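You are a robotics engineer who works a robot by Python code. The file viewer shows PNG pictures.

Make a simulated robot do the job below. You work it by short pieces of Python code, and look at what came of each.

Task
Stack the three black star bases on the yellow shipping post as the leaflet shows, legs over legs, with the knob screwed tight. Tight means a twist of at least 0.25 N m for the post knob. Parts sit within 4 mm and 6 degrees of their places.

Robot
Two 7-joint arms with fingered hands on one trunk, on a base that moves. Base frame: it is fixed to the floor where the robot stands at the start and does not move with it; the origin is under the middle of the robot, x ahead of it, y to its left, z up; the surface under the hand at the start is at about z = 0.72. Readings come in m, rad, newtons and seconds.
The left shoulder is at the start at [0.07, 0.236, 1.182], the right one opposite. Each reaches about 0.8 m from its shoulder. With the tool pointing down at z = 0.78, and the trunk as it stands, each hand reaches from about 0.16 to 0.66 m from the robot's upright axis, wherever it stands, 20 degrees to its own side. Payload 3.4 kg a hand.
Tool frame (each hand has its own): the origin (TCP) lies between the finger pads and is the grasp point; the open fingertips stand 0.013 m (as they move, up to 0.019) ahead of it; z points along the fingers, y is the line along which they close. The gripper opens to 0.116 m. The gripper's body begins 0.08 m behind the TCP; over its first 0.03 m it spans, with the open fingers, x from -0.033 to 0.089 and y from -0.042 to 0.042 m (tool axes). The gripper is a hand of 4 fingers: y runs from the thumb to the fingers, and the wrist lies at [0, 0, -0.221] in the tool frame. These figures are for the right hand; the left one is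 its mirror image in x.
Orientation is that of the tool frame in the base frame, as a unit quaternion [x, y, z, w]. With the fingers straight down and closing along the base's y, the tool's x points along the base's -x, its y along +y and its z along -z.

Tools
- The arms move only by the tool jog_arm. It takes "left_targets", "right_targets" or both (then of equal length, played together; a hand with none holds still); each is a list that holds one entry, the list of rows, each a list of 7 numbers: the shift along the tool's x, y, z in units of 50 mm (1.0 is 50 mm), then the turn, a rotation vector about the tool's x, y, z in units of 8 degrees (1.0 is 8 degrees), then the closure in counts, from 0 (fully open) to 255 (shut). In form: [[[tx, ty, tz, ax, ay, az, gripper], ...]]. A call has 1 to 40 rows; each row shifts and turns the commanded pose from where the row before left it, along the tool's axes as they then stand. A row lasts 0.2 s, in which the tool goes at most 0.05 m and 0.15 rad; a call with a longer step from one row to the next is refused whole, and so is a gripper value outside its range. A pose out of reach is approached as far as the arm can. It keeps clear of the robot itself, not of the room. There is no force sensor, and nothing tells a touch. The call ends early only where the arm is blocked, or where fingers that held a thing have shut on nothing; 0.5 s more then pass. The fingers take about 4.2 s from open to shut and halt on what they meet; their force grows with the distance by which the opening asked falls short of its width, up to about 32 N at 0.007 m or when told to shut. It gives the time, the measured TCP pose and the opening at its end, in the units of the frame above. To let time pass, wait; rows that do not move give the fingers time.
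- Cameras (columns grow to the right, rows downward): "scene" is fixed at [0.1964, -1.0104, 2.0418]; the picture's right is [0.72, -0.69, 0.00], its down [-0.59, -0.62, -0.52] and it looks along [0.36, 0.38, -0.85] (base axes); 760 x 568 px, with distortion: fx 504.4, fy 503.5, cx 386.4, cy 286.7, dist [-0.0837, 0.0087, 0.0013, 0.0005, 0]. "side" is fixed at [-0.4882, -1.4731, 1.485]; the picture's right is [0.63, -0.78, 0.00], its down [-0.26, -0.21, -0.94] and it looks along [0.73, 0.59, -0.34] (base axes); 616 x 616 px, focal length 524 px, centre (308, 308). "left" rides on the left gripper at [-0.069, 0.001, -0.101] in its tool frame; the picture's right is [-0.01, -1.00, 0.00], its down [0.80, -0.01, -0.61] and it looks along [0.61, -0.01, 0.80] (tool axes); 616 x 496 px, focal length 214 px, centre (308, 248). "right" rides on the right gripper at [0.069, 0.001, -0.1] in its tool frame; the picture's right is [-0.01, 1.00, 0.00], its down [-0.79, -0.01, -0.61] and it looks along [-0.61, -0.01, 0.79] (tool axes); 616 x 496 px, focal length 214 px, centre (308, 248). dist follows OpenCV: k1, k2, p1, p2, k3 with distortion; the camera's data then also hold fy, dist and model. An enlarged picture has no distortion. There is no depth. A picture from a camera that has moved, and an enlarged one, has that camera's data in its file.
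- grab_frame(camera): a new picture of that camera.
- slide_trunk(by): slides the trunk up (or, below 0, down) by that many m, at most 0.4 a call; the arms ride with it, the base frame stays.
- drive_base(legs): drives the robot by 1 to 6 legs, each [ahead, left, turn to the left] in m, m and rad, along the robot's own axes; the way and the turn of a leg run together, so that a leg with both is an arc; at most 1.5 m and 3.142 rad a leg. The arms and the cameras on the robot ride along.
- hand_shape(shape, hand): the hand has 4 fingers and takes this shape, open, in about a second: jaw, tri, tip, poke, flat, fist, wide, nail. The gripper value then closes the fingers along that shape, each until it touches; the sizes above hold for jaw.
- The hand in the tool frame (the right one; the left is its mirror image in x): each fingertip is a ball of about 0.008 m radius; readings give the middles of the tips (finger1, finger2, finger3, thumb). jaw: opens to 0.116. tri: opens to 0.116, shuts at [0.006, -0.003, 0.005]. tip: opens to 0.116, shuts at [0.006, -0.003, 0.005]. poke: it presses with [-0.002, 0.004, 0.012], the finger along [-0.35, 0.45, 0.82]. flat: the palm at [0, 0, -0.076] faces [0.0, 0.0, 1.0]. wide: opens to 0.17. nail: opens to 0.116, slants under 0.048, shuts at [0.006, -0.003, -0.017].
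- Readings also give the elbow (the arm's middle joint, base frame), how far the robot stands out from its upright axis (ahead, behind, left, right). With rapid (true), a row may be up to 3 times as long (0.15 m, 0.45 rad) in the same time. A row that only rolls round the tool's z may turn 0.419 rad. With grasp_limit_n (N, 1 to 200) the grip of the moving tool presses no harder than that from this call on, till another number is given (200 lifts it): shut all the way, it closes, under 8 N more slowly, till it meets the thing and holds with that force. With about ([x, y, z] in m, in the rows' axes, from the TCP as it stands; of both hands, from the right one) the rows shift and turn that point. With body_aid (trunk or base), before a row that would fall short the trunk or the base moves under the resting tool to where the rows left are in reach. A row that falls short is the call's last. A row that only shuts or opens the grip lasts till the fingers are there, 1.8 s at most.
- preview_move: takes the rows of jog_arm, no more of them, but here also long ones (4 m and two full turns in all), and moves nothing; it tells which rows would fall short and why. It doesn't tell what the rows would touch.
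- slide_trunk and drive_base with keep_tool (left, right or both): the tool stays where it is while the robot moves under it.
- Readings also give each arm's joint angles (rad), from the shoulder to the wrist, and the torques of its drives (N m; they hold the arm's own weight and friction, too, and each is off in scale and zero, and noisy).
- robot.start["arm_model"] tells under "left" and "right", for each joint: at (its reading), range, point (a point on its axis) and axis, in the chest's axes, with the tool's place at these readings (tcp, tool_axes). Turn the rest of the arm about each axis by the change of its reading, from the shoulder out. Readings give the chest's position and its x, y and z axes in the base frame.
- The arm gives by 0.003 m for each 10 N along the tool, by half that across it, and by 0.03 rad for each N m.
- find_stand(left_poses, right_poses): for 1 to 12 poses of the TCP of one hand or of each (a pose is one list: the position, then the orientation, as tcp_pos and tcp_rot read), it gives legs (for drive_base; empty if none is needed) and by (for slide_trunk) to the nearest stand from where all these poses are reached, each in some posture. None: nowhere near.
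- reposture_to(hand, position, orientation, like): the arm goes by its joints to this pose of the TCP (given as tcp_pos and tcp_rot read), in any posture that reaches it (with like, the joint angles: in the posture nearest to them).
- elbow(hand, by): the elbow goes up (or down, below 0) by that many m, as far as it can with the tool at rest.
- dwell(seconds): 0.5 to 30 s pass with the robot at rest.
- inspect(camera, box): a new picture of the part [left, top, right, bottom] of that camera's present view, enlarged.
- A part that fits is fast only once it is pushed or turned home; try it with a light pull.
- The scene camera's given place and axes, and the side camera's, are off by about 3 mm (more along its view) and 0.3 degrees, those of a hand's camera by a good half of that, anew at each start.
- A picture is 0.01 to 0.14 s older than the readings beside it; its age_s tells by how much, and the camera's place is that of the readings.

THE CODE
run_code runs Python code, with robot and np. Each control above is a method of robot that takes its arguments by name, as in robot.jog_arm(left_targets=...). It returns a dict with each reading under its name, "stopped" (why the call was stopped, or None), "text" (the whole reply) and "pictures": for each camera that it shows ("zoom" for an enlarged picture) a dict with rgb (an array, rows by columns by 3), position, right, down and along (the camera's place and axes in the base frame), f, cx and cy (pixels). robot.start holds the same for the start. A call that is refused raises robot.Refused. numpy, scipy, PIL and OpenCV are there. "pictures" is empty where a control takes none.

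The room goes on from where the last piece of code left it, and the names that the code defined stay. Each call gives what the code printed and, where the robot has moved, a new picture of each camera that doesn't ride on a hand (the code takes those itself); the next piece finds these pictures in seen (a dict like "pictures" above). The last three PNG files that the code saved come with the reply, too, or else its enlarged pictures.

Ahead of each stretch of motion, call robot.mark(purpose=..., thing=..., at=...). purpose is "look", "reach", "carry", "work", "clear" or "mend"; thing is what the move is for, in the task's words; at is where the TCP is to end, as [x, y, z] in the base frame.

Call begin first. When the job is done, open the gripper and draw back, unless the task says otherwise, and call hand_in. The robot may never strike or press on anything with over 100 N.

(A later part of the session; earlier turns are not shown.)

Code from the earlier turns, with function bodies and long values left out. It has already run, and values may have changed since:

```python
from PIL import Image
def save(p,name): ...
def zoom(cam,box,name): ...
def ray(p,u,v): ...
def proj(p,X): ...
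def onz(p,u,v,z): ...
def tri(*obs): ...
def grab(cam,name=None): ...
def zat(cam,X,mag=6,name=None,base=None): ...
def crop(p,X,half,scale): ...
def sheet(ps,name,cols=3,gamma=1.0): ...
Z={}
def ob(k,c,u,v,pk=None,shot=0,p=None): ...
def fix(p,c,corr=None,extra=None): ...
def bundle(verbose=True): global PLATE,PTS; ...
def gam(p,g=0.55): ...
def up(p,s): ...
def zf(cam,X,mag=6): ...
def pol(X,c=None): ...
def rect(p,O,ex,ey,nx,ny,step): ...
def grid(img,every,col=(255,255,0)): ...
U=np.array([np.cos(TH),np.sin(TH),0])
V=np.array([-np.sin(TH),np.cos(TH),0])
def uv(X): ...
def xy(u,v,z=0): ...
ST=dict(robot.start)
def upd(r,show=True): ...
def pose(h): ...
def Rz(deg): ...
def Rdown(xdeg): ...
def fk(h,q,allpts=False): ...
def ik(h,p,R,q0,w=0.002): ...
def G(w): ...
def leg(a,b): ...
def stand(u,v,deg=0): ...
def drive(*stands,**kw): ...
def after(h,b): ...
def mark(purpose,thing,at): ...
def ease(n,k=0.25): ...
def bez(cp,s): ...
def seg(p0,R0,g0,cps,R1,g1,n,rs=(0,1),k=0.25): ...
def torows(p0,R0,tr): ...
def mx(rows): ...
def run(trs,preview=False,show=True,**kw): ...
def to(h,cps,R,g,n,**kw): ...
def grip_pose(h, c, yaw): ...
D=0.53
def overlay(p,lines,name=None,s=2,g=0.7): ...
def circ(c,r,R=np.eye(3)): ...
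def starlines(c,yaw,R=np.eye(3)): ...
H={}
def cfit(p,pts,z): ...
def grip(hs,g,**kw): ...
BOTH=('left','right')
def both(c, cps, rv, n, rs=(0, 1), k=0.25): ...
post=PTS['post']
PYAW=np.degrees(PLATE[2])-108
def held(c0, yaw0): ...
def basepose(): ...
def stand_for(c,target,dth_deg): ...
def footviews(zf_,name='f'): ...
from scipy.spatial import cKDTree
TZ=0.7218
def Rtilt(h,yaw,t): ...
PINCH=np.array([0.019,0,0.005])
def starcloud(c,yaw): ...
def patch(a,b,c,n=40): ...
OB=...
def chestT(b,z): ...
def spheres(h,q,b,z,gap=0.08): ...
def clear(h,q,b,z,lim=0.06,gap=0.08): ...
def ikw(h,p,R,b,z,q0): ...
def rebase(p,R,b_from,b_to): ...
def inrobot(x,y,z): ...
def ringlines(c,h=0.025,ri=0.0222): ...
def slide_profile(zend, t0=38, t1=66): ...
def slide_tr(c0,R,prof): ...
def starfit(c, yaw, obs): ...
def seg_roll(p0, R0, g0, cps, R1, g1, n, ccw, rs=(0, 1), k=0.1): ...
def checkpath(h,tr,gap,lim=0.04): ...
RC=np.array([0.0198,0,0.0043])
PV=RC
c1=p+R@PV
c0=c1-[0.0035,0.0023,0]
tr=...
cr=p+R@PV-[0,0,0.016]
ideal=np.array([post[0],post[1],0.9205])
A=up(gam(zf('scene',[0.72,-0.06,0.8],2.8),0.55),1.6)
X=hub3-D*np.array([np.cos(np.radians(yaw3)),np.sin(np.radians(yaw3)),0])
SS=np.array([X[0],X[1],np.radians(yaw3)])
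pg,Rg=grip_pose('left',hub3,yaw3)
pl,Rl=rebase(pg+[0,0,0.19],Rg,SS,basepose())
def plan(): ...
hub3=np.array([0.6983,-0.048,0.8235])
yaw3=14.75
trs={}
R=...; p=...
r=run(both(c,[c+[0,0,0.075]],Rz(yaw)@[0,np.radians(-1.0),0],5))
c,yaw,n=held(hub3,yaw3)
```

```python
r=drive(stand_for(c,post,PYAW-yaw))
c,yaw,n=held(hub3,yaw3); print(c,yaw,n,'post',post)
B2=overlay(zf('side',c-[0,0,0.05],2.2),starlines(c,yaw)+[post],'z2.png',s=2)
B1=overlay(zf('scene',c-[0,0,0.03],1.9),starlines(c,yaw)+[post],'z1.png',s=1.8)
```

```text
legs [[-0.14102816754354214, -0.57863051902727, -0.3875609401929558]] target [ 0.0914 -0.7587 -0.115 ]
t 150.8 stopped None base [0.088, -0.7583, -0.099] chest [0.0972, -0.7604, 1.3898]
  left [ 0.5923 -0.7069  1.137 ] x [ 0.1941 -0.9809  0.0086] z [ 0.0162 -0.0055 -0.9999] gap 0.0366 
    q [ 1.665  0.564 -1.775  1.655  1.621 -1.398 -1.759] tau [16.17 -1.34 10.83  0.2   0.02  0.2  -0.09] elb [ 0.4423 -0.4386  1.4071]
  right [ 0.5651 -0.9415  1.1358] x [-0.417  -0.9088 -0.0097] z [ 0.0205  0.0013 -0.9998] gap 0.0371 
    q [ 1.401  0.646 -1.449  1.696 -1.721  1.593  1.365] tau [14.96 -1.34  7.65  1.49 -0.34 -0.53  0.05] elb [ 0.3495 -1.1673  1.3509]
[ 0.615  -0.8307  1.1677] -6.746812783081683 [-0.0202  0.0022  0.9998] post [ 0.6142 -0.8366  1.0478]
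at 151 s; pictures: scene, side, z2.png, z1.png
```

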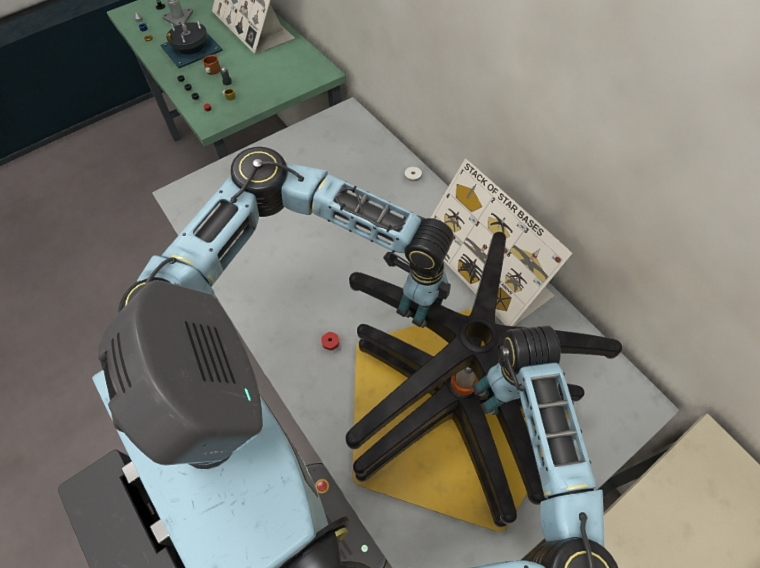

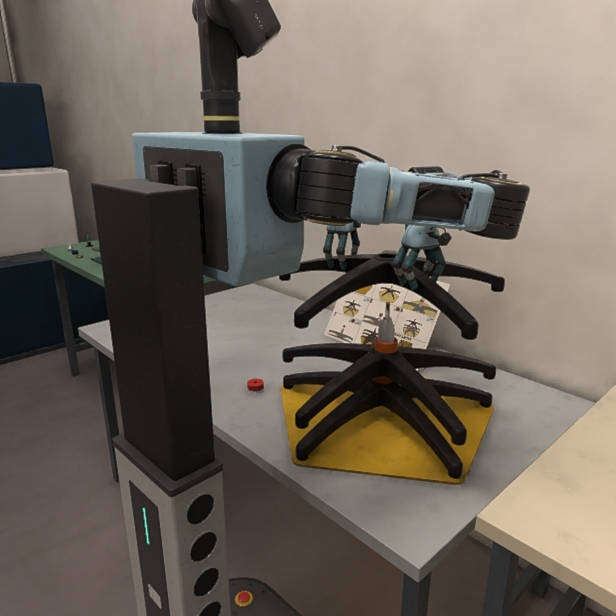

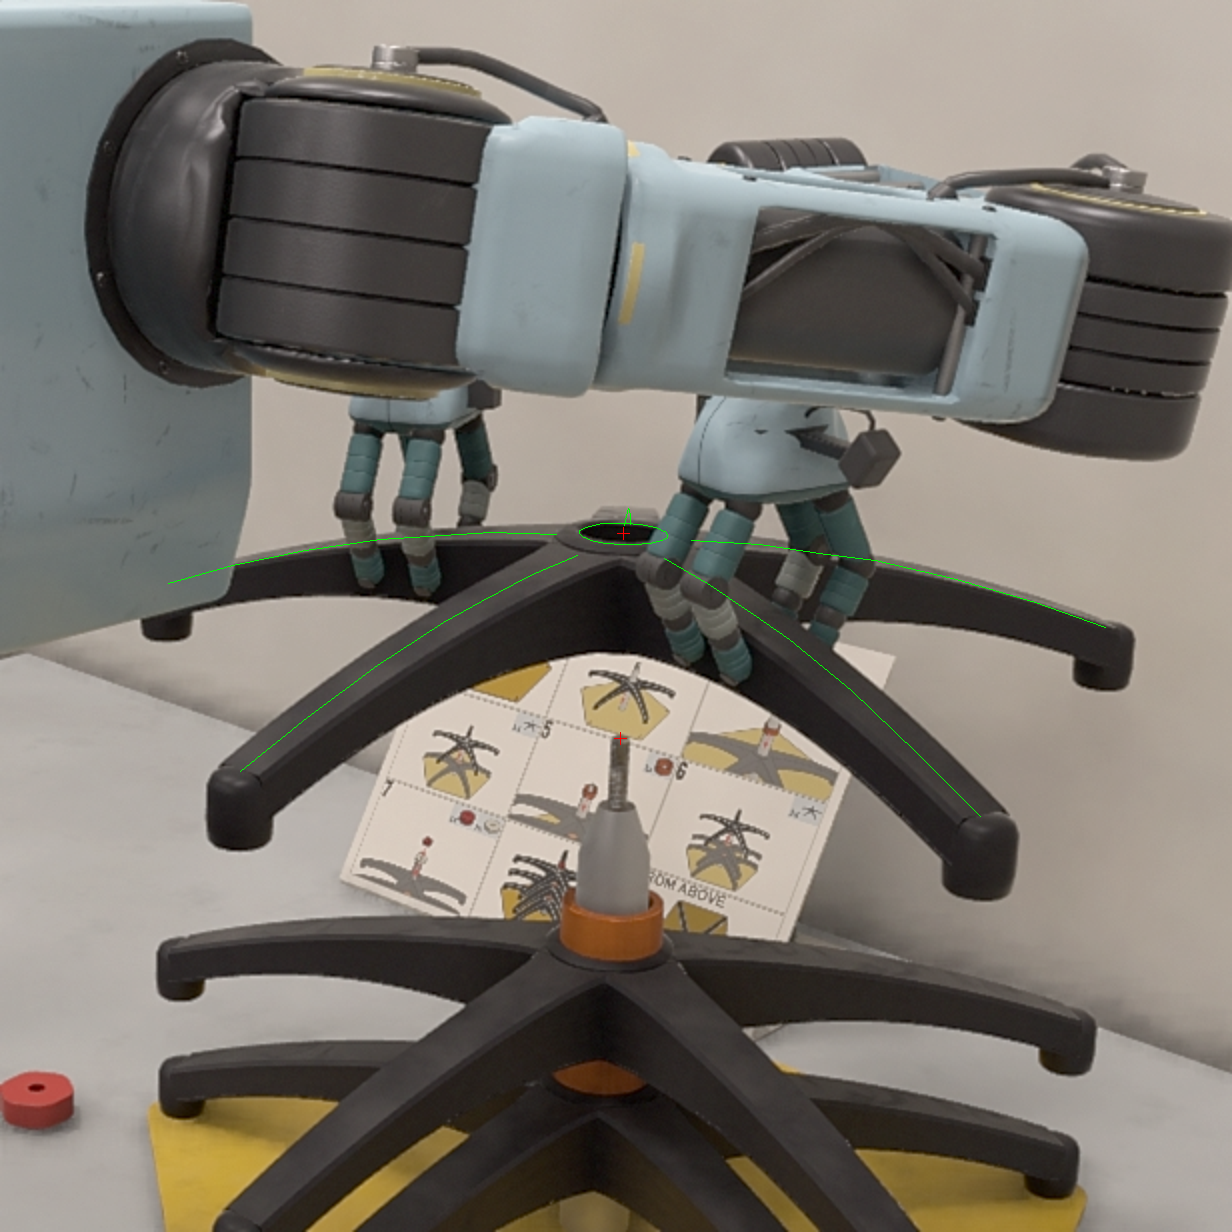

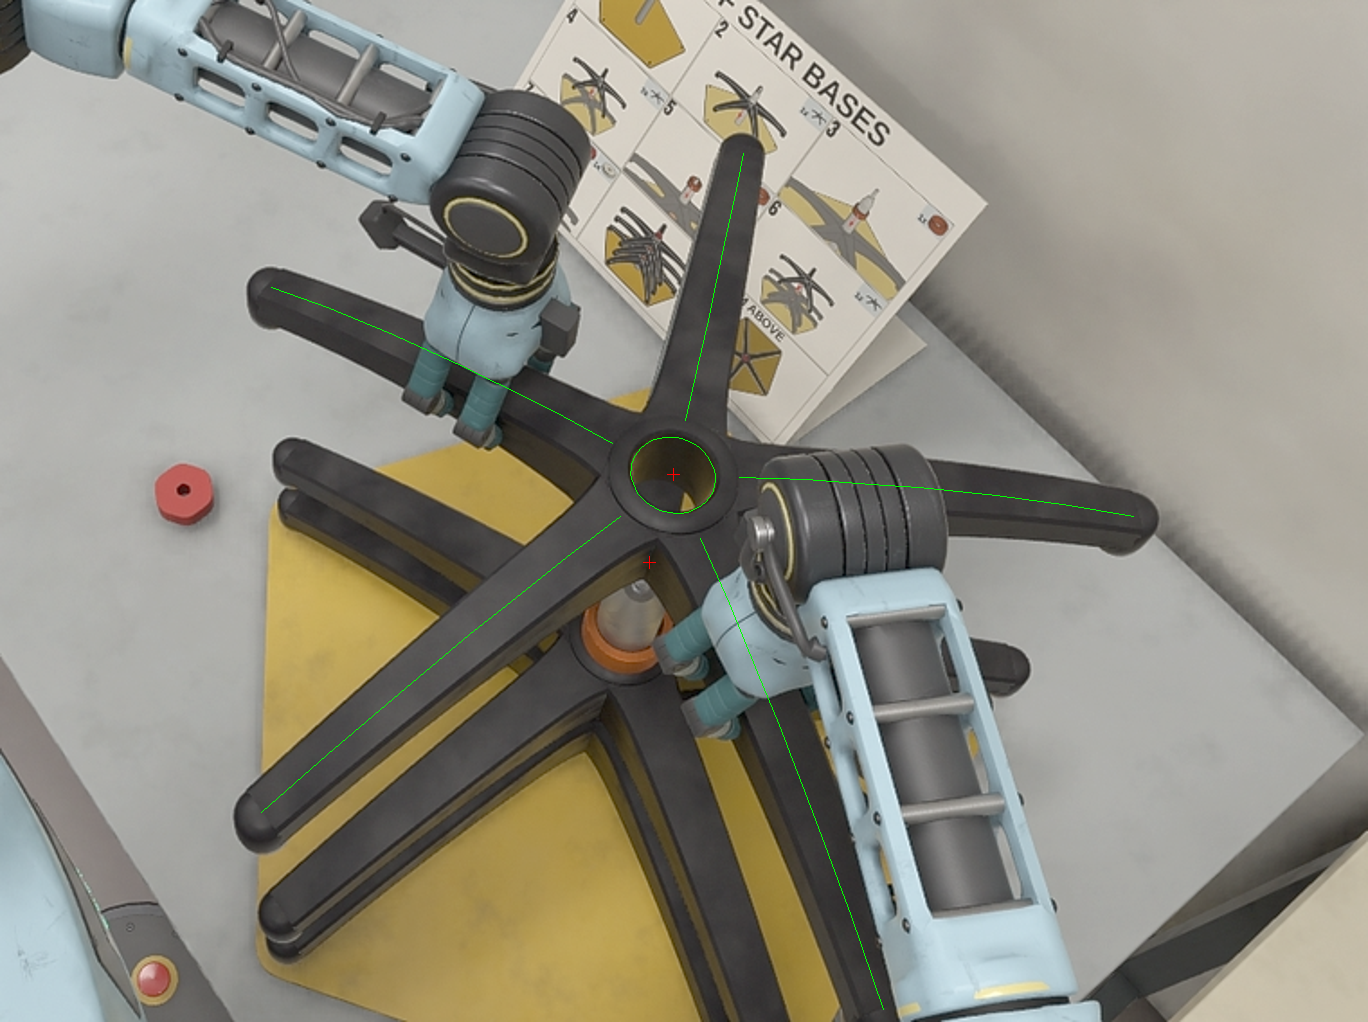

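```python
t=np.array([post[0]+0.0003,post[1],0])
r=run(both(c,[t+[0,0,c[2]-0.02],t+[0,0,c[2]-0.04],t+[0,0,1.02]],[0,0,np.radians(PYAW-yaw)],9,rs=(0,0.6)))
c,yaw,n=held(hub3,yaw3); print(c,yaw,n,'post',post)
F=footviews(c[2]-0.101)
```

```text
left 9 rows max (0.0201, 0.003)
right 9 rows max (0.0201, 0.003)
t 152.9 stopped None base [0.088, -0.7583, -0.099] chest [0.0971, -0.7607, 1.3892]
  left [ 0.5909 -0.7115  0.9886] x [ 0.183  -0.9831  0.0082] z [ 0.0133 -0.0059 -0.9999] gap 0.0364 
    q [ 1.407  0.44  -1.902  1.449  1.447 -1.147 -1.784] tau [16.3   0.61  8.45  0.07 -0.73 -0.53 -0.16] elb [ 0.4477 -0.4671  1.3376]
  right [ 0.5626 -0.9469  0.9888] x [-0.4301 -0.9027 -0.0093] z [ 0.0178  0.0018 -0.9998] gap 0.0371 
    q [ 1.171  0.59  -1.578  1.527 -1.918  1.316  1.321] tau [15.06  0.88  6.56  2.07 -1.02 -0.09 -0.03] elb [ 0.3452 -1.1524  1.2958]
[ 0.6131 -0.8362  1.0199] -7.481599789585353 [-0.0174  0.0021  0.9998] post [ 0.6142 -0.8366  1.0478]
at 153 s; pictures: scene, side, f_scene.png, f_side.png
```

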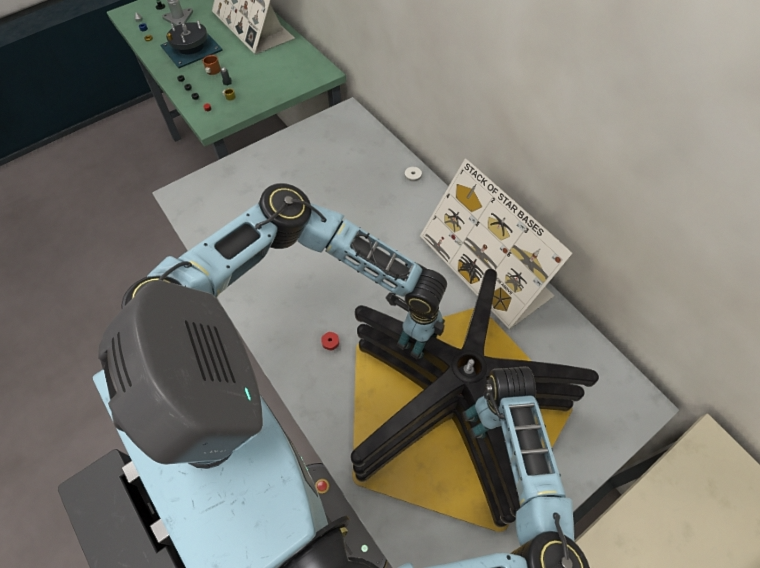

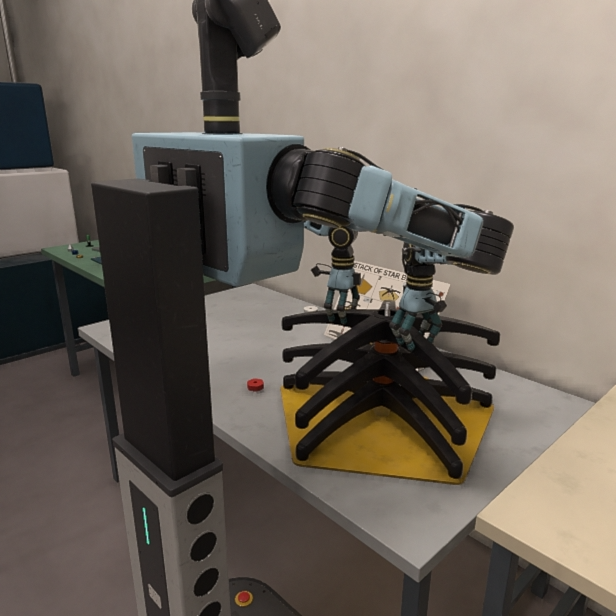

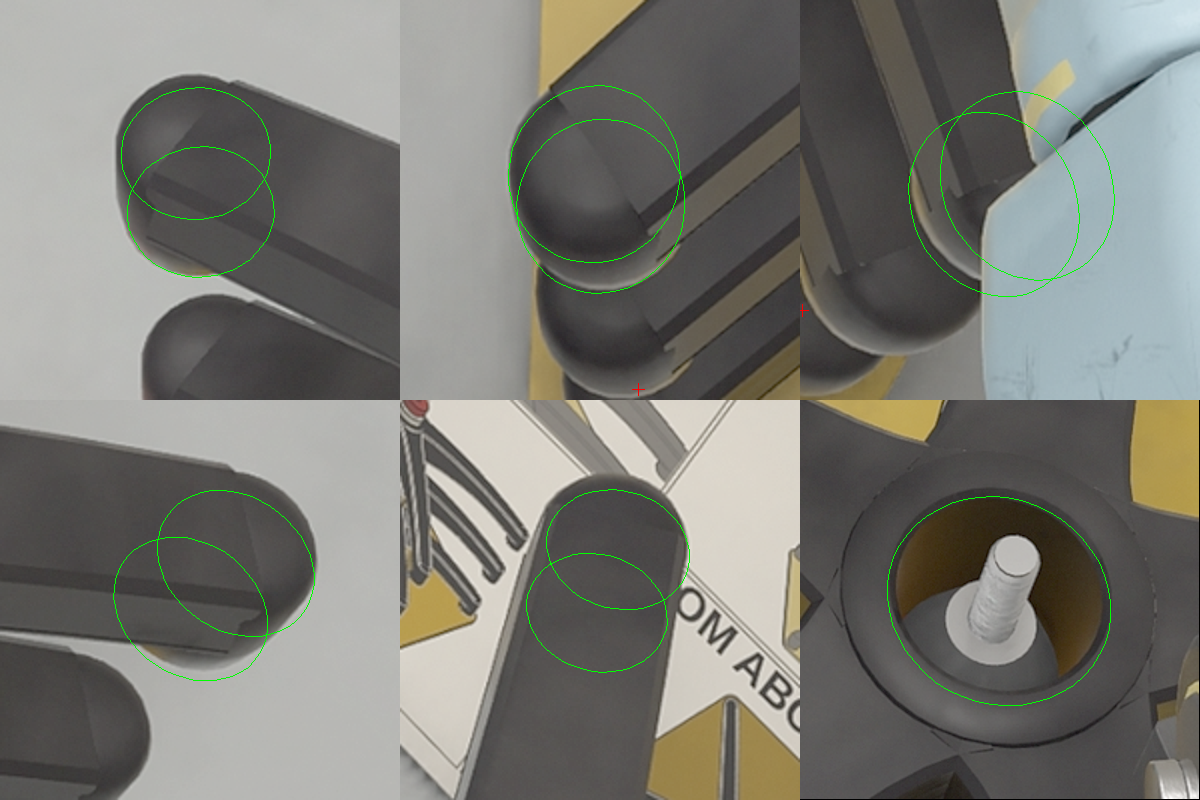

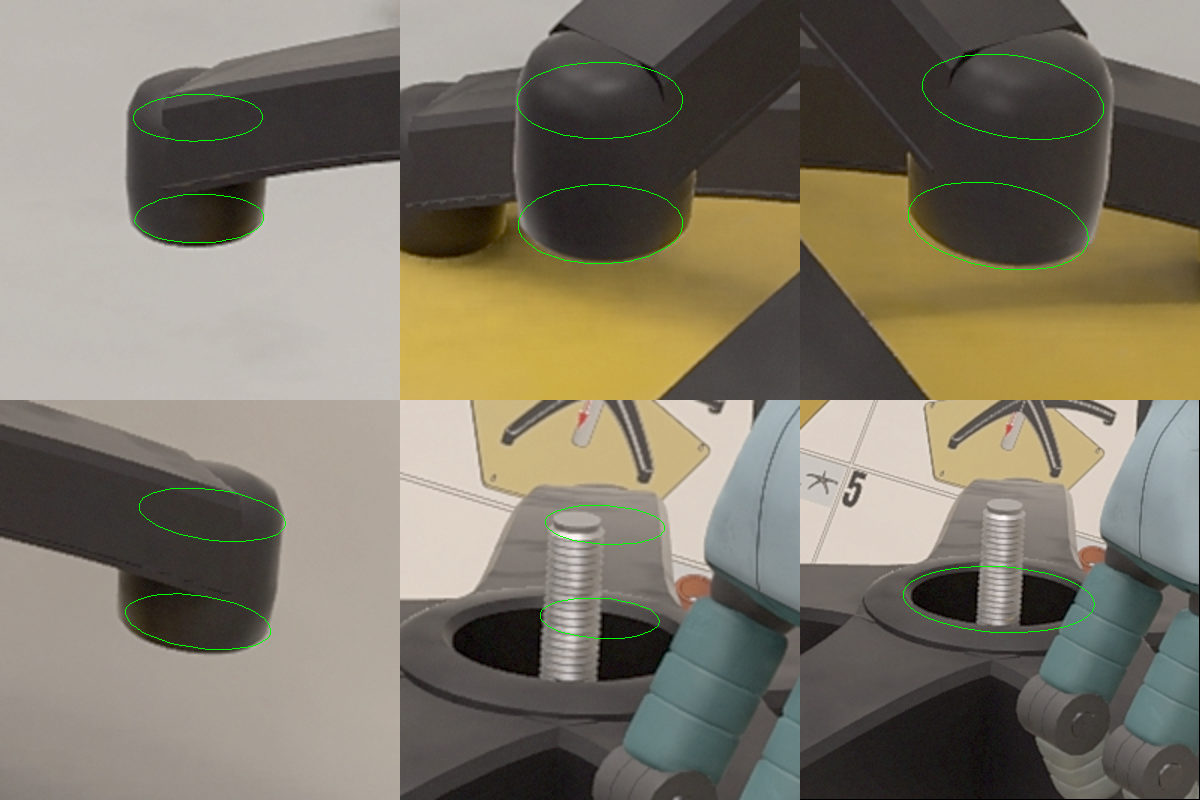

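```python
r=run(both(c,[c+[0,-0.001,-0.004],c+[0,-0.001,-0.0135]],[0,0,np.radians(-0.15)],4))
c,yaw,n=held(hub3,yaw3); print(c,yaw,n,'post',post)
F=footviews(0.730+0.176)
K=zf('scene',PTS['knob']); kn=PTS['knob']
img=rect(K,kn+[-0.04,0.04,0],[1,0,0],[0,-1,0],800,800,0.0001)
Ks=fix(Z['knob','side'],'side')
img2=rect(Ks,kn-0.04*Ks['right']+[0,0,0.03],Ks['right'],[0,0,-1],800,800,0.0001)
Image.fromarray(np.concatenate([grid(img,100),grid(img2,100)],1)).save('z1.png')
```

```text
left 4 rows max (0.0041, 0.001)
right 4 rows max (0.0041, 0.001)
t 154.0 stopped None base [0.088, -0.7583, -0.099] chest [0.0974, -0.7595, 1.3885]
  left [ 0.5919 -0.7122  0.9765] x [ 0.1803 -0.9836  0.0028] z [ 0.0156  0.     -0.9999] gap 0.0364 
    q [ 1.382  0.422 -1.908  1.417  1.431 -1.129 -1.794] tau [15.4  -1.4   8.66  1.26 -0.29  0.09 -0.19] elb [ 0.4466 -0.4715  1.3326]
  right [ 0.5616 -0.947   0.9759] x [-0.4316 -0.902  -0.0082] z [ 0.0189  0.0001 -0.9998] gap 0.0371 
    q [ 1.15   0.579 -1.587  1.501 -1.932  1.292  1.314] tau [13.65 -0.64  5.92  2.41 -0.52 -0.2  -0.17] elb [ 0.3434 -1.1518  1.287 ]
[ 0.613  -0.8368  1.0074] -7.612078738523913 [-0.019   0.0001  0.9998] post [ 0.6142 -0.8366  1.0478]
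at 154 s; pictures: scene, side, f_scene.png, f_side.png, z1.png
```

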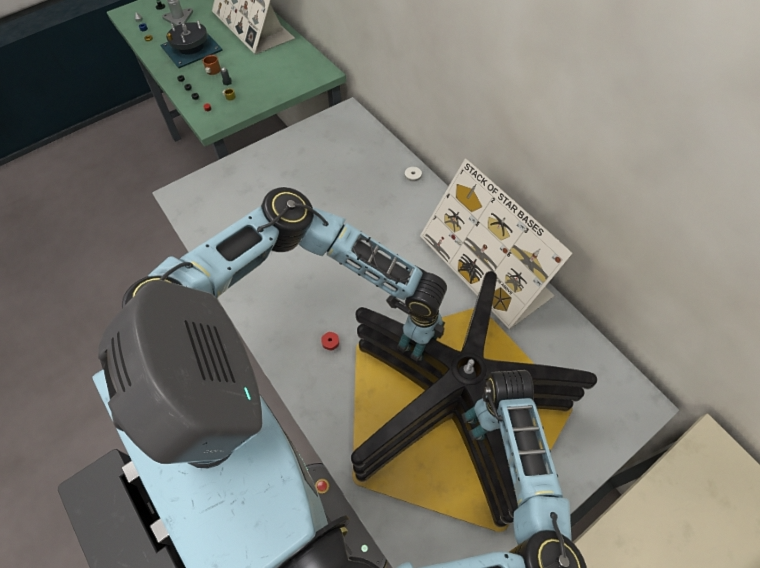

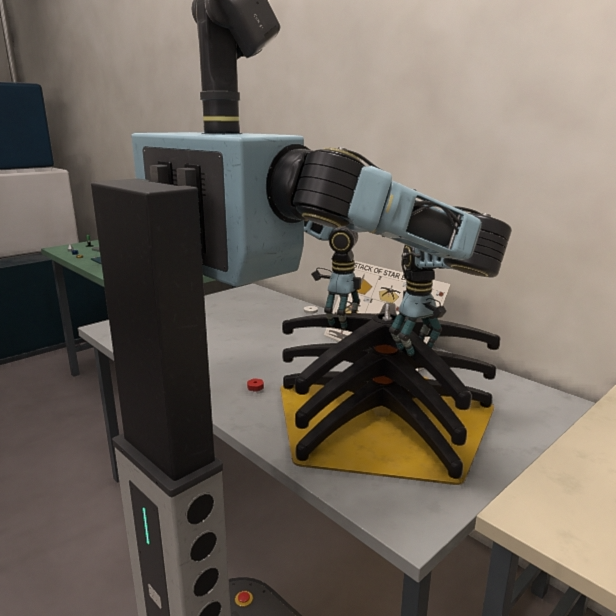

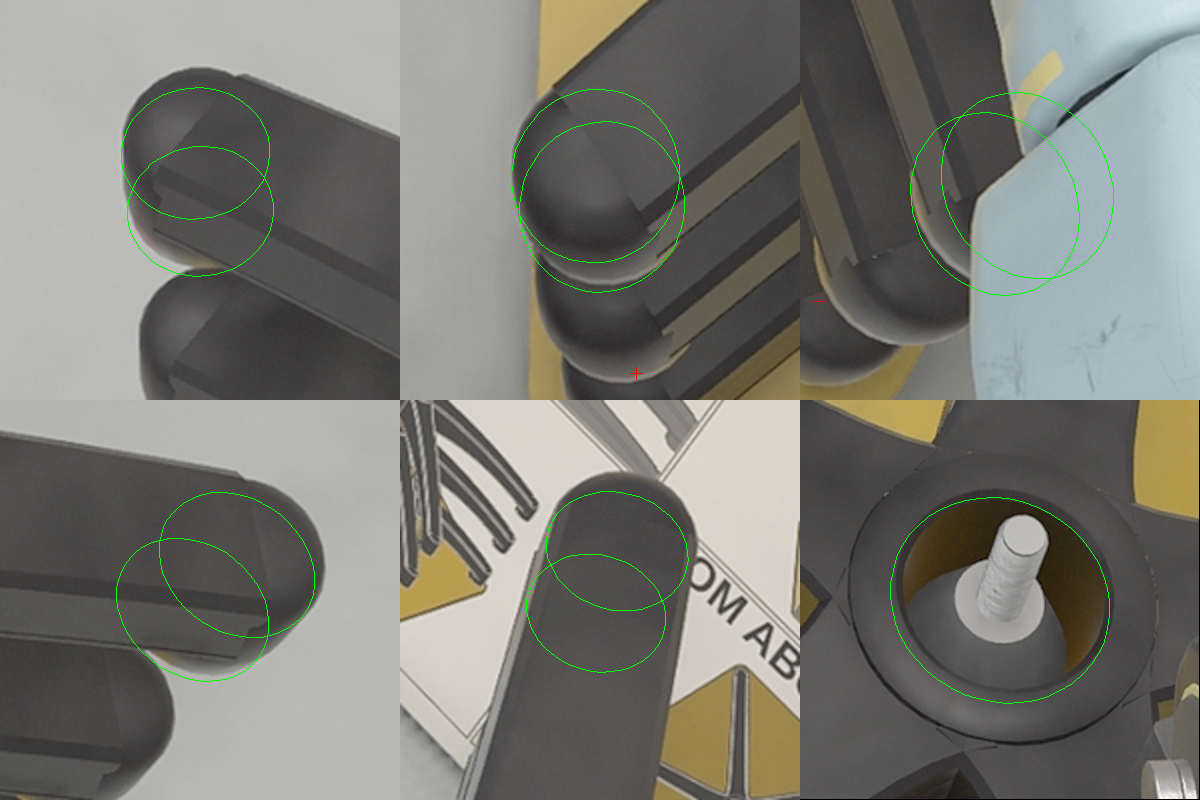

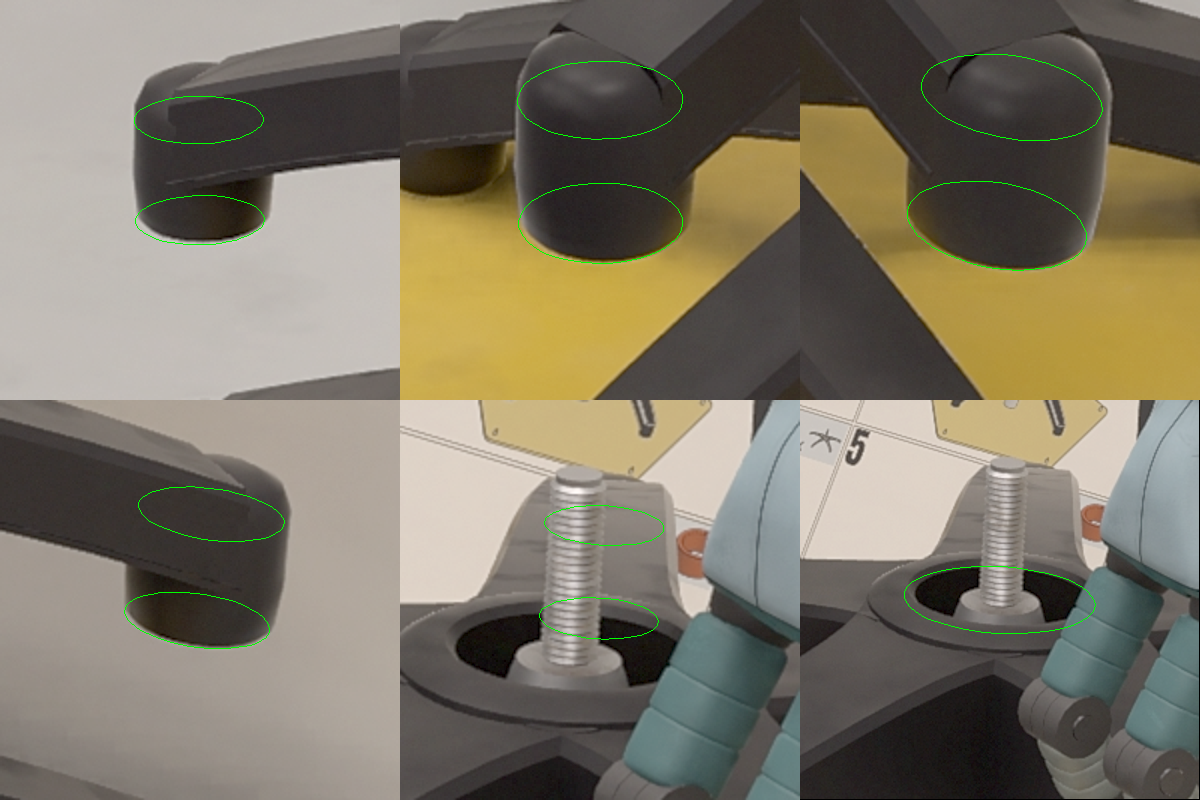

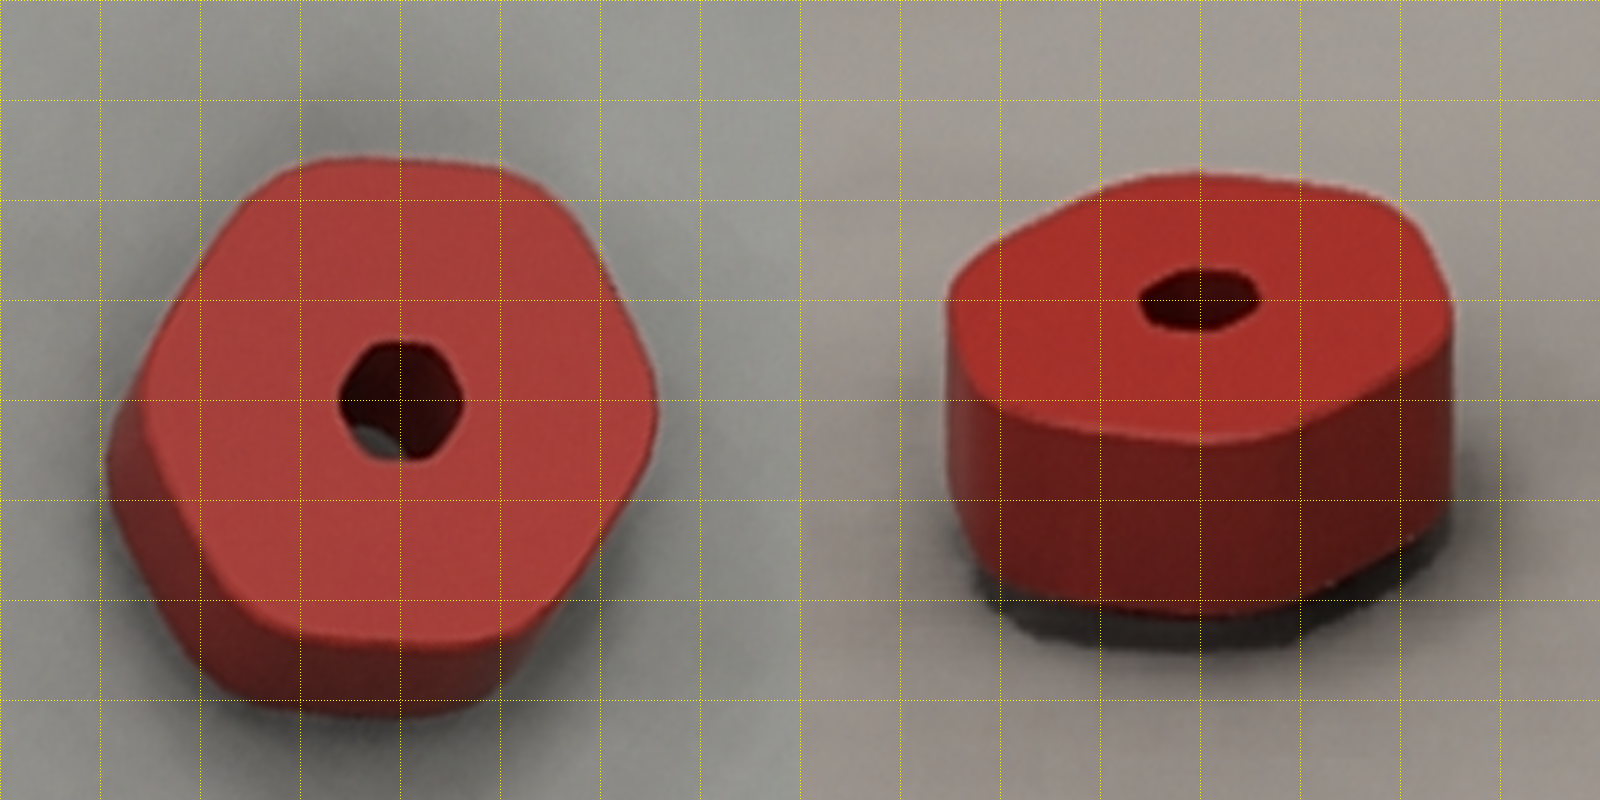

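```python
OB['star3']=starcloud([post[0],post[1],1.007],PYAW); TREES={k:cKDTree(v) for k,v in OB.items()}
WA=np.array([1.1348,-0.1668,TZ]); KN=np.array([kn[0],kn[1],TZ])
WT=40
for (su,sv,sh),yaw,z in [((0.31,-0.16,-30),-12,1.10),((0.31,-0.20,-30),-12,1.10),((0.31,-0.16,-30),-12,1.08),((0.31,-0.14,-30),-18,1.09)]:
    b=stand(su,sv,sh); R=Rtilt('left',yaw-8,WT); p=WA+[0,0,0.009]-R@PINCH
    q,e=ikw('left',p,R,b,z,[1.3,0.9,-1.8,0.8,1.8,-0.4,1.5]); t,Rc=chestT(b,z)
    print(su,sv,sh,yaw,z,np.round(q,2),round(e,4),uv(t+Rc@fk('left',q,True)[2][3]),clear('left',q,b,z,0.06,0.076))
    q,e=ikw('right',KN+[0,0,0.018],Rdown(87),b,z,[1.3,0.6,-1.5,2.0,-1.8,1.3,-2.2])
    print('   right',np.round(q,2),round(e,4),uv(t+Rc@fk('right',q,True)[2][3]),clear('right',q,b,z,0.07,0.06),Rc.T@(KN-t))
for (su,sv,sh),z in [((0.25,-0.48,-25),1.33),((0.25,-0.45,-30),1.33)]:
    b=stand(su,sv,sh); t,Rc=chestT(b,z)
    R=Rtilt('left',-85,WT); q,e=ikw('left',np.array([post[0],post[1],1.02])-R@PINCH,R,b,z,[1.5,0.4,-1.7,1.2,1.8,-0.6,1.5]); print(np.round(q,2),e,Rc.T@(post-t))
    q,e=ikw('right',np.array([post[0],post[1],1.05]),Rdown(57),b,z,[1.3,0.6,-1.5,1.5,-1.8,1.3,-2.2]); print('   right',np.round(q,2),e,uv(t+Rc@fk('right',q,True)[2][3]))
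```

```text
0.31 -0.16 -30 -12 1.1 [ 1.32  0.87 -1.9   0.72  1.69 -0.42  1.82] 0.0 [0.7485 0.0817 1.043 ] [('fing', 'table', 0.0), ('fing', 'wall', 0.047)]
   right [ 1.25  0.61 -1.73  2.1  -1.98  1.42 -2.21] 0.0 [ 0.3831 -0.6285  1.0194] [('upper', 'star3', 0.068), ('fore', 'star3', 0.036), ('wrist', 'star2', 0.04), ('wrist', 'star3', 0.019), ('fing', 'table', 0.004), ('fing', 'star1', 0.035), ('fing', 'star2', 0.049)] [ 0.329  -0.072  -0.3782]
0.31 -0.2 -30 -12 1.1 [ 1.27  0.93 -1.83  0.69  1.81 -0.43  1.63] 0.0 [0.7426 0.0579 1.0396] [('fing', 'table', 0.0), ('fing', 'wall', 0.047)]
   right [ 1.24  0.48 -1.74  2.08 -1.99  1.44 -2.1 ] 0.0 [ 0.4101 -0.6479  1.0121] [('upper', 'star3', 0.045), ('fore', 'star3', 0.031), ('wrist', 'star2', 0.04), ('wrist', 'star3', 0.02), ('fing', 'table', 0.004), ('fing', 'star1', 0.035), ('fing', 'star2', 0.049)] [ 0.309  -0.0373 -0.3782]
0.31 -0.16 -30 -12 1.08 [ 1.38  0.92 -1.91  0.8   1.63 -0.46  1.88] 0.0 [0.7478 0.0923 1.0355] [('fing', 'table', 0.0), ('fing', 'wall', 0.047)]
   right [ 1.28  0.62 -1.7   2.13 -1.93  1.45 -2.2 ] 0.0 [ 0.3834 -0.6312  1.0081] [('upper', 'star3', 0.059), ('fore', 'star3', 0.035), ('wrist', 'star2', 0.04), ('wrist', 'star3', 0.019), ('fing', 'table', 0.004), ('fing', 'star1', 0.035), ('fing', 'star2', 0.049)] [ 0.329  -0.072  -0.3582]
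0.31 -0.14 -30 -18 1.09 [ 1.32  0.87 -1.83  0.72  1.78 -0.45  1.62] 0.0 [0.7491 0.1001 1.0337] [('fing', 'table', 0.0), ('fing', 'wall', 0.042)]
   right [ 1.26  0.67 -1.71  2.12 -1.95  1.42 -2.27] 0.0 [ 0.3694 -0.6183  1.0172] [('fore', 'star3', 0.038), ('wrist', 'star2', 0.04), ('wrist', 'star3', 0.018), ('fing', 'table', 0.004), ('fing', 'star1', 0.035), ('fing', 'star2', 0.049)] [ 0.339  -0.0893 -0.3682]
[ 1.43  0.44 -1.78  1.6   1.13 -0.66  2.04] 5.4812246097601204e-05 [ 0.5383 -0.0377 -0.2822]
   right [ 1.41  0.22 -1.51  1.16 -1.73  1.53 -2.2 ] 2.2236599977127596e-05 [ 0.4462 -0.8659  1.2877]
[ 1.42  0.47 -1.76  1.59  1.08 -0.68  2.1 ] 5.7147189055579304e-05 [ 0.5545 -0.0164 -0.2822]
   right [ 1.41  0.09 -1.51  0.97 -1.73  1.53 -2.35] 4.1266565509102465e-05 [ 0.4309 -0.8224  1.2896]
at 154 s; pictures: none, as the robot has not moved
```

```python
SW=stand(0.312,-0.16,-30); DZ=0.288; WYAW=-12-8
Rw=Rtilt('left',WYAW,WT); pw=WA+[0,0,0.009]-Rw@PINCH
Rk=Rdown(87); pk=KN+[0,0,0.018]
pl,Rl=rebase(pw+[0,0,0.06+DZ]-0.035*U,Rw,SW,basepose())
pr,Rr=rebase(pk+[0,0,0.07+DZ]-0.02*U+0.025*V,Rk,SW,basepose()); print(uv(pl),uv(pr))
def plan():
    p0,R0=pose('left'); p1,R1=pose('right'); g=G(0.06)
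    l=[(p0+[0,0,z],R0,g) for z in(0.012,0.035,0.06)]
    l+=seg_roll(l[-1][0],R0,g,[p0+[0,0,0.11],pl],Rl,G(0.078),34,True,k=0.03)
    rr=[(p1+[0,0,z],R1,g) for z in(0.012,0.035,0.06)]
    rr+=seg_roll(rr[-1][0],R1,g,[p1+[0,0,0.11],pr],Rr,G(0.06),34,True,k=0.03)
    return {'left':l,'right':rr}
r=run(plan(),preview=True)
if 'every row is in reach' in r['text']:
    mark('clear','third star base',pl)
    r=grip(BOTH,G(0.06))
    r=run(plan())
    mark('reach','washer and post knob',pw)
    r=drive(SW)
    print(uv(np.r_[basepose()[:2],0]),uv(pose('left')[0]),uv(pose('right')[0]))
    for h in BOTH:
        for dz in(0.1,0.2,0.25,DZ): print(h,dz,clear(h,np.array(ST[h+'_joint angles']),basepose(),ST['chest position'][2]-dz,0.07,0.07))
    F=footviews(0.730+0.176)
```

```text
[ 0.7997 -0.1801  1.0948] [ 0.4952 -0.7889  1.0978]
roll -271.65851106360503
roll -234.69177385960936
left 37 rows max (0.025, 0.144)
right 37 rows max (0.025, 0.123)
every row is in reach
left fingertips at the last pose, as now bent (base frame): [[0.78, -0.26, 1.101], [0.751, -0.265, 1.076], [0.762, -0.316, 1.077], [0.789, -0.309, 1.101]]
right fingertips at the last pose, as now bent (base frame): [[0.393, -0.821, 1.093], [0.414, -0.853, 1.093], [0.367, -0.879, 1.093], [0.351, -0.845, 1.093]]
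t 155.5 stopped None base [0.088, -0.7583, -0.099] chest [0.0948, -0.7595, 1.3883]
  left [ 0.5921 -0.7119  0.9749] x [ 0.1803 -0.9836  0.0028] z [ 0.0156  0.     -0.9999] gap 0.0598 
    q [ 1.379  0.417 -1.906  1.405  1.433 -1.127 -1.799] tau [13.37 -0.13  6.83  1.07 -0.03 -0.15  0.01] elb [ 0.4454 -0.4725  1.3303]
  right [ 0.5634 -0.9467  0.9745] x [-0.4316 -0.902  -0.0093] z [ 0.0178  0.0018 -0.9998] gap 0.0599 
    q [ 1.148  0.574 -1.587  1.487 -1.93   1.288  1.307] tau [11.65  0.26  4.36  2.28 -0.06 -0.02 -0.01] elb [ 0.3446 -1.145   1.2892]
roll -271.65851106360503
roll -234.69177385960936
left 37 rows max (0.025, 0.144)
right 37 rows max (0.025, 0.123)
t 164.2 stopped None base [0.088, -0.7583, -0.099] chest [0.0951, -0.7575, 1.3898]
  left [ 0.7672 -0.2896  1.0931] x [-0.7521 -0.1618 -0.6389] z [ 0.6264  0.1262 -0.7693] gap 0.0767 
    q [ 1.279  1.187 -1.571  1.227  1.187 -0.646  2.154] tau [10.29  2.65  7.31  0.21 -0.13  0.37 -0.03] elb [ 0.3341 -0.302   1.3508]
  right [ 0.3781 -0.8501  1.0981] x [-0.4836  0.8753  0.001 ] z [ 0.001   0.0017 -1.    ] gap 0.0599 
    q [ 1.487  0.578 -1.756  2.293 -1.78   1.445 -2.019] tau [ 9.   -0.94  4.    1.29  0.04 -0.03 -0.01] elb [ 0.3645 -1.1528  1.3656]
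legs [[-0.023948091051986253, 0.5981726249972564, -0.5604726942320215]] target [ 0.2867 -0.2019 -0.6632]
t 168.8 stopped None base [0.2961, -0.2058, -0.682] chest [0.2992, -0.2057, 1.3886]
  left [ 1.1195 -0.1813  1.0941] x [-0.7169  0.2764 -0.6401] z [ 0.595  -0.2358 -0.7683] gap 0.0767 
    q [ 1.281  1.187 -1.571  1.23   1.183 -0.648  2.157] tau [10.69  3.05  7.29  0.2  -0.1   0.4  -0.04] elb [0.7477 0.0445 1.353 ]
  right [ 0.4872 -0.4374  1.0984] x [0.0721 0.9974 0.0001] z [ 0.0028 -0.0001 -1.    ] gap 0.0599 
    q [ 1.487  0.579 -1.756  2.293 -1.78   1.445 -2.019] tau [ 9.11 -1.09  3.89  1.3   0.01 -0.01  0.  ] elb [ 0.3087 -0.6837  1.3641]
[ 0.3219 -0.1626  0.    ] [ 1.1338 -0.0237  1.0941] [ 0.5433 -0.3653  1.0984]
left 0.1 []
left 0.2 []
left 0.25 []
left 0.288 [('fing', 'table', 0.061)]
right 0.1 []
right 0.2 [('fing', 'star3', 0.056)]
right 0.25 [('fing', 'star2', 0.064), ('fing', 'star3', 0.06)]
right 0.288 [('wrist', 'star3', 0.069), ('fing', 'star2', 0.056)]
at 169 s; pictures: scene, side, f_scene.png, f_side.png
```

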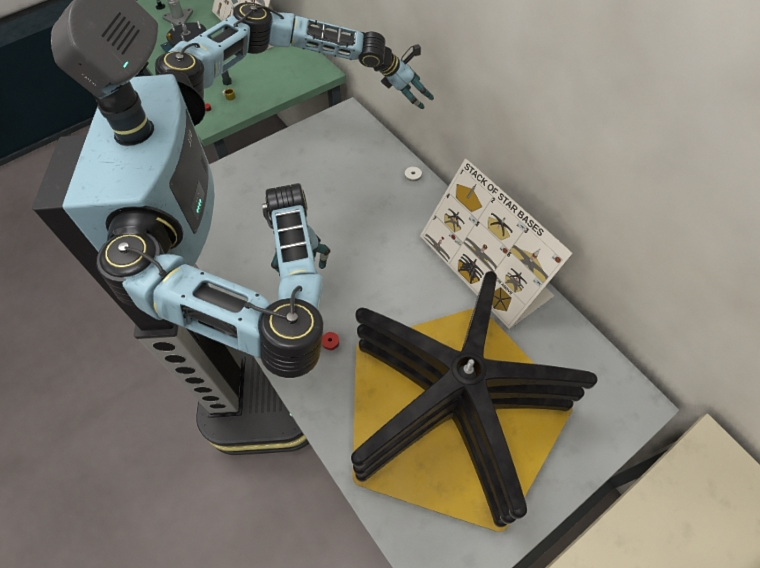

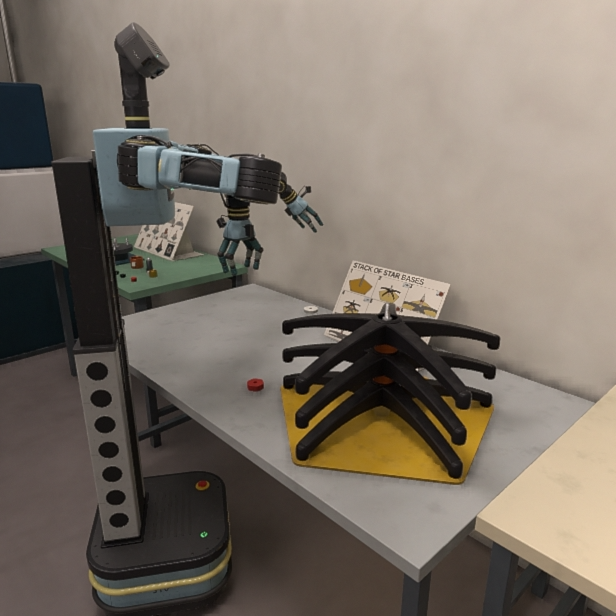

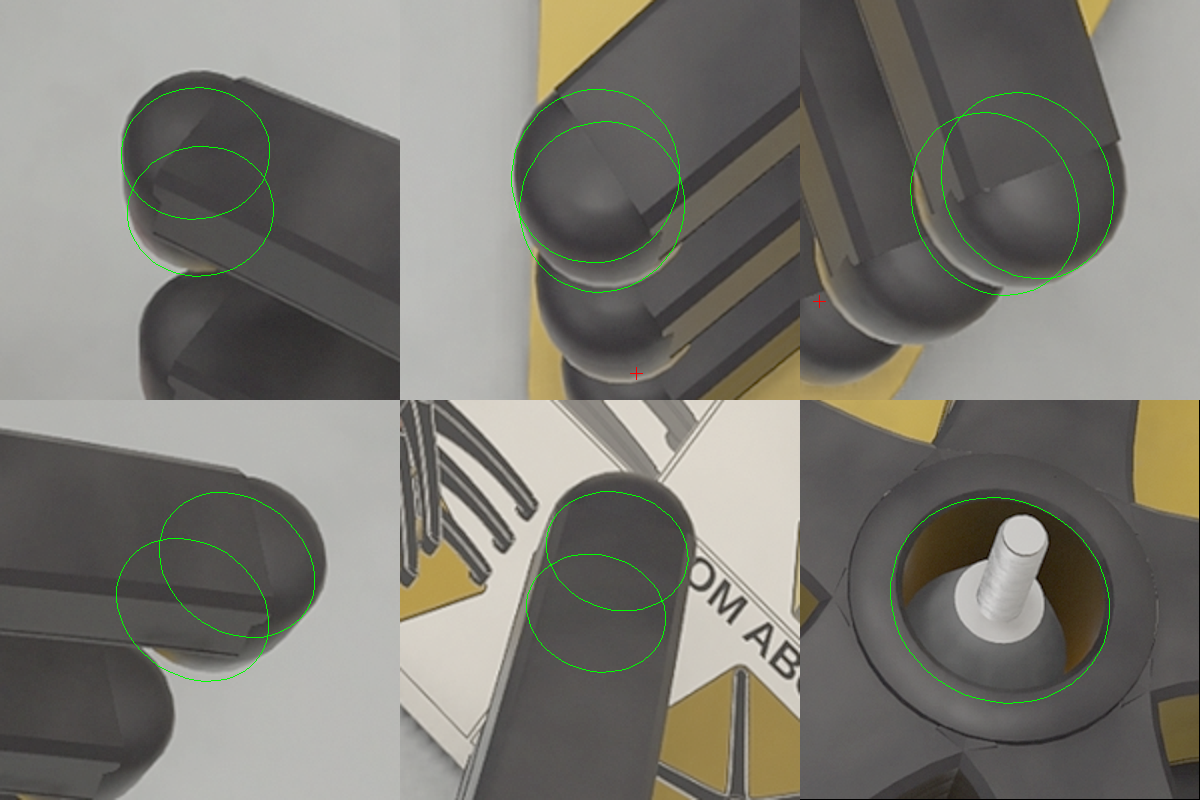

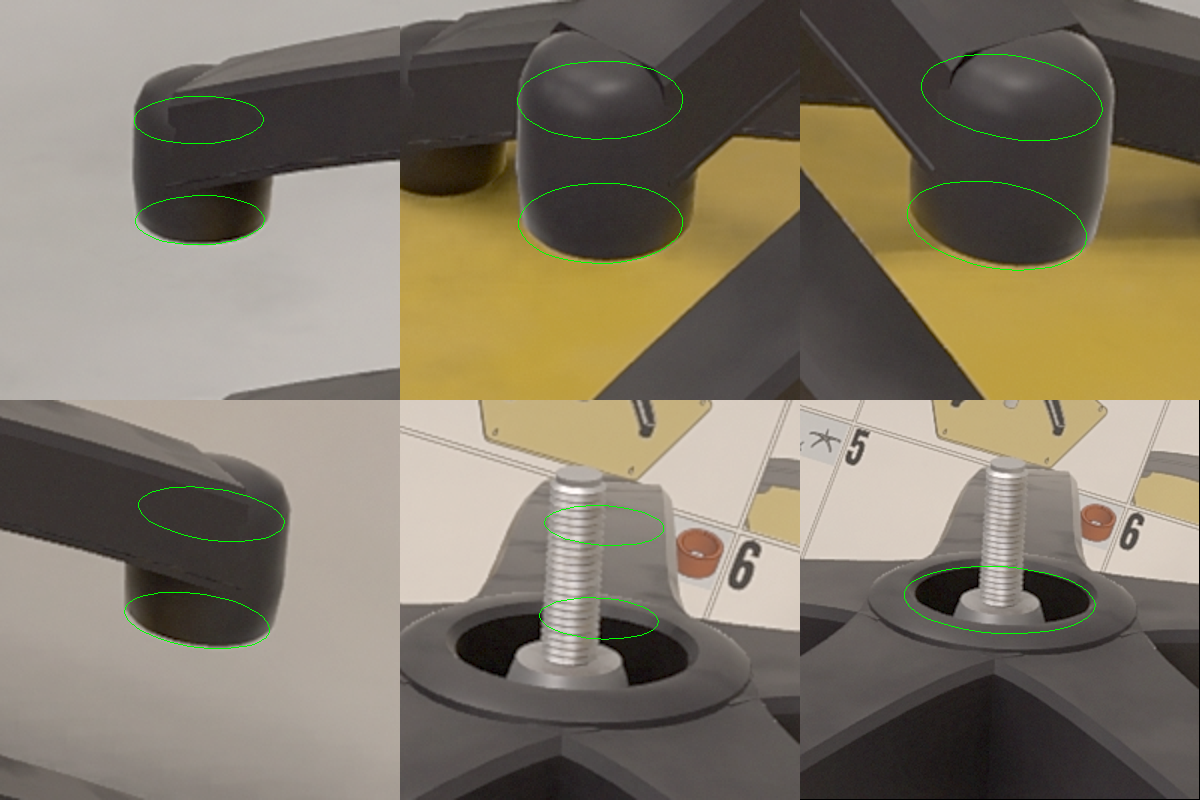

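```python
r=upd(robot.slide_trunk(by=-DZ))
def washlines(c): return [circ(c,0.03),circ(c+[0,0,0.012],0.03),circ(c+[0,0,0.012],0.0068)]
def knoblines(c,a0):
    a=np.radians(np.arange(0,361,5)); r_=0.0248+0.0008*np.cos(6*(a-np.radians(a0)))
    return [np.array(c)+np.stack([r_*np.cos(a),r_*np.sin(a),0*a+0.0212],1),np.array(c)+[0,0,0.0212]]
H['left']=overlay(fix(grab('left'),'left'),washlines(WA),'z1.png',s=2,g=1)
H['right']=overlay(fix(grab('right'),'right'),knoblines(KN,-3),'z2.png',s=2)
```

```text
t 172.9 stopped None base [0.2961, -0.2058, -0.682] chest [0.2995, -0.2051, 1.0984]
  left [ 1.1188 -0.1824  0.8067] x [-0.7169  0.2764 -0.6401] z [ 0.595  -0.2358 -0.7683] gap 0.0767 
    q [ 1.304  1.189 -1.593  1.232  1.19  -0.651  2.159] tau [11.02  2.71  7.07  0.47 -0.11  0.33 -0.03] elb [0.7496 0.0405 1.0638]
  right [ 0.4864 -0.4379  0.8106] x [ 0.0721  0.9974 -0.0014] z [ 0.0014 -0.0015 -1.    ] gap 0.0599 
    q [ 1.491  0.579 -1.744  2.297 -1.772  1.454 -2.019] tau [ 9.42 -0.56  4.09  1.45  0.05 -0.02 -0.01] elb [ 0.3111 -0.6835  1.0775]
at 173 s; pictures: scene, side, z1.png, z2.png
```

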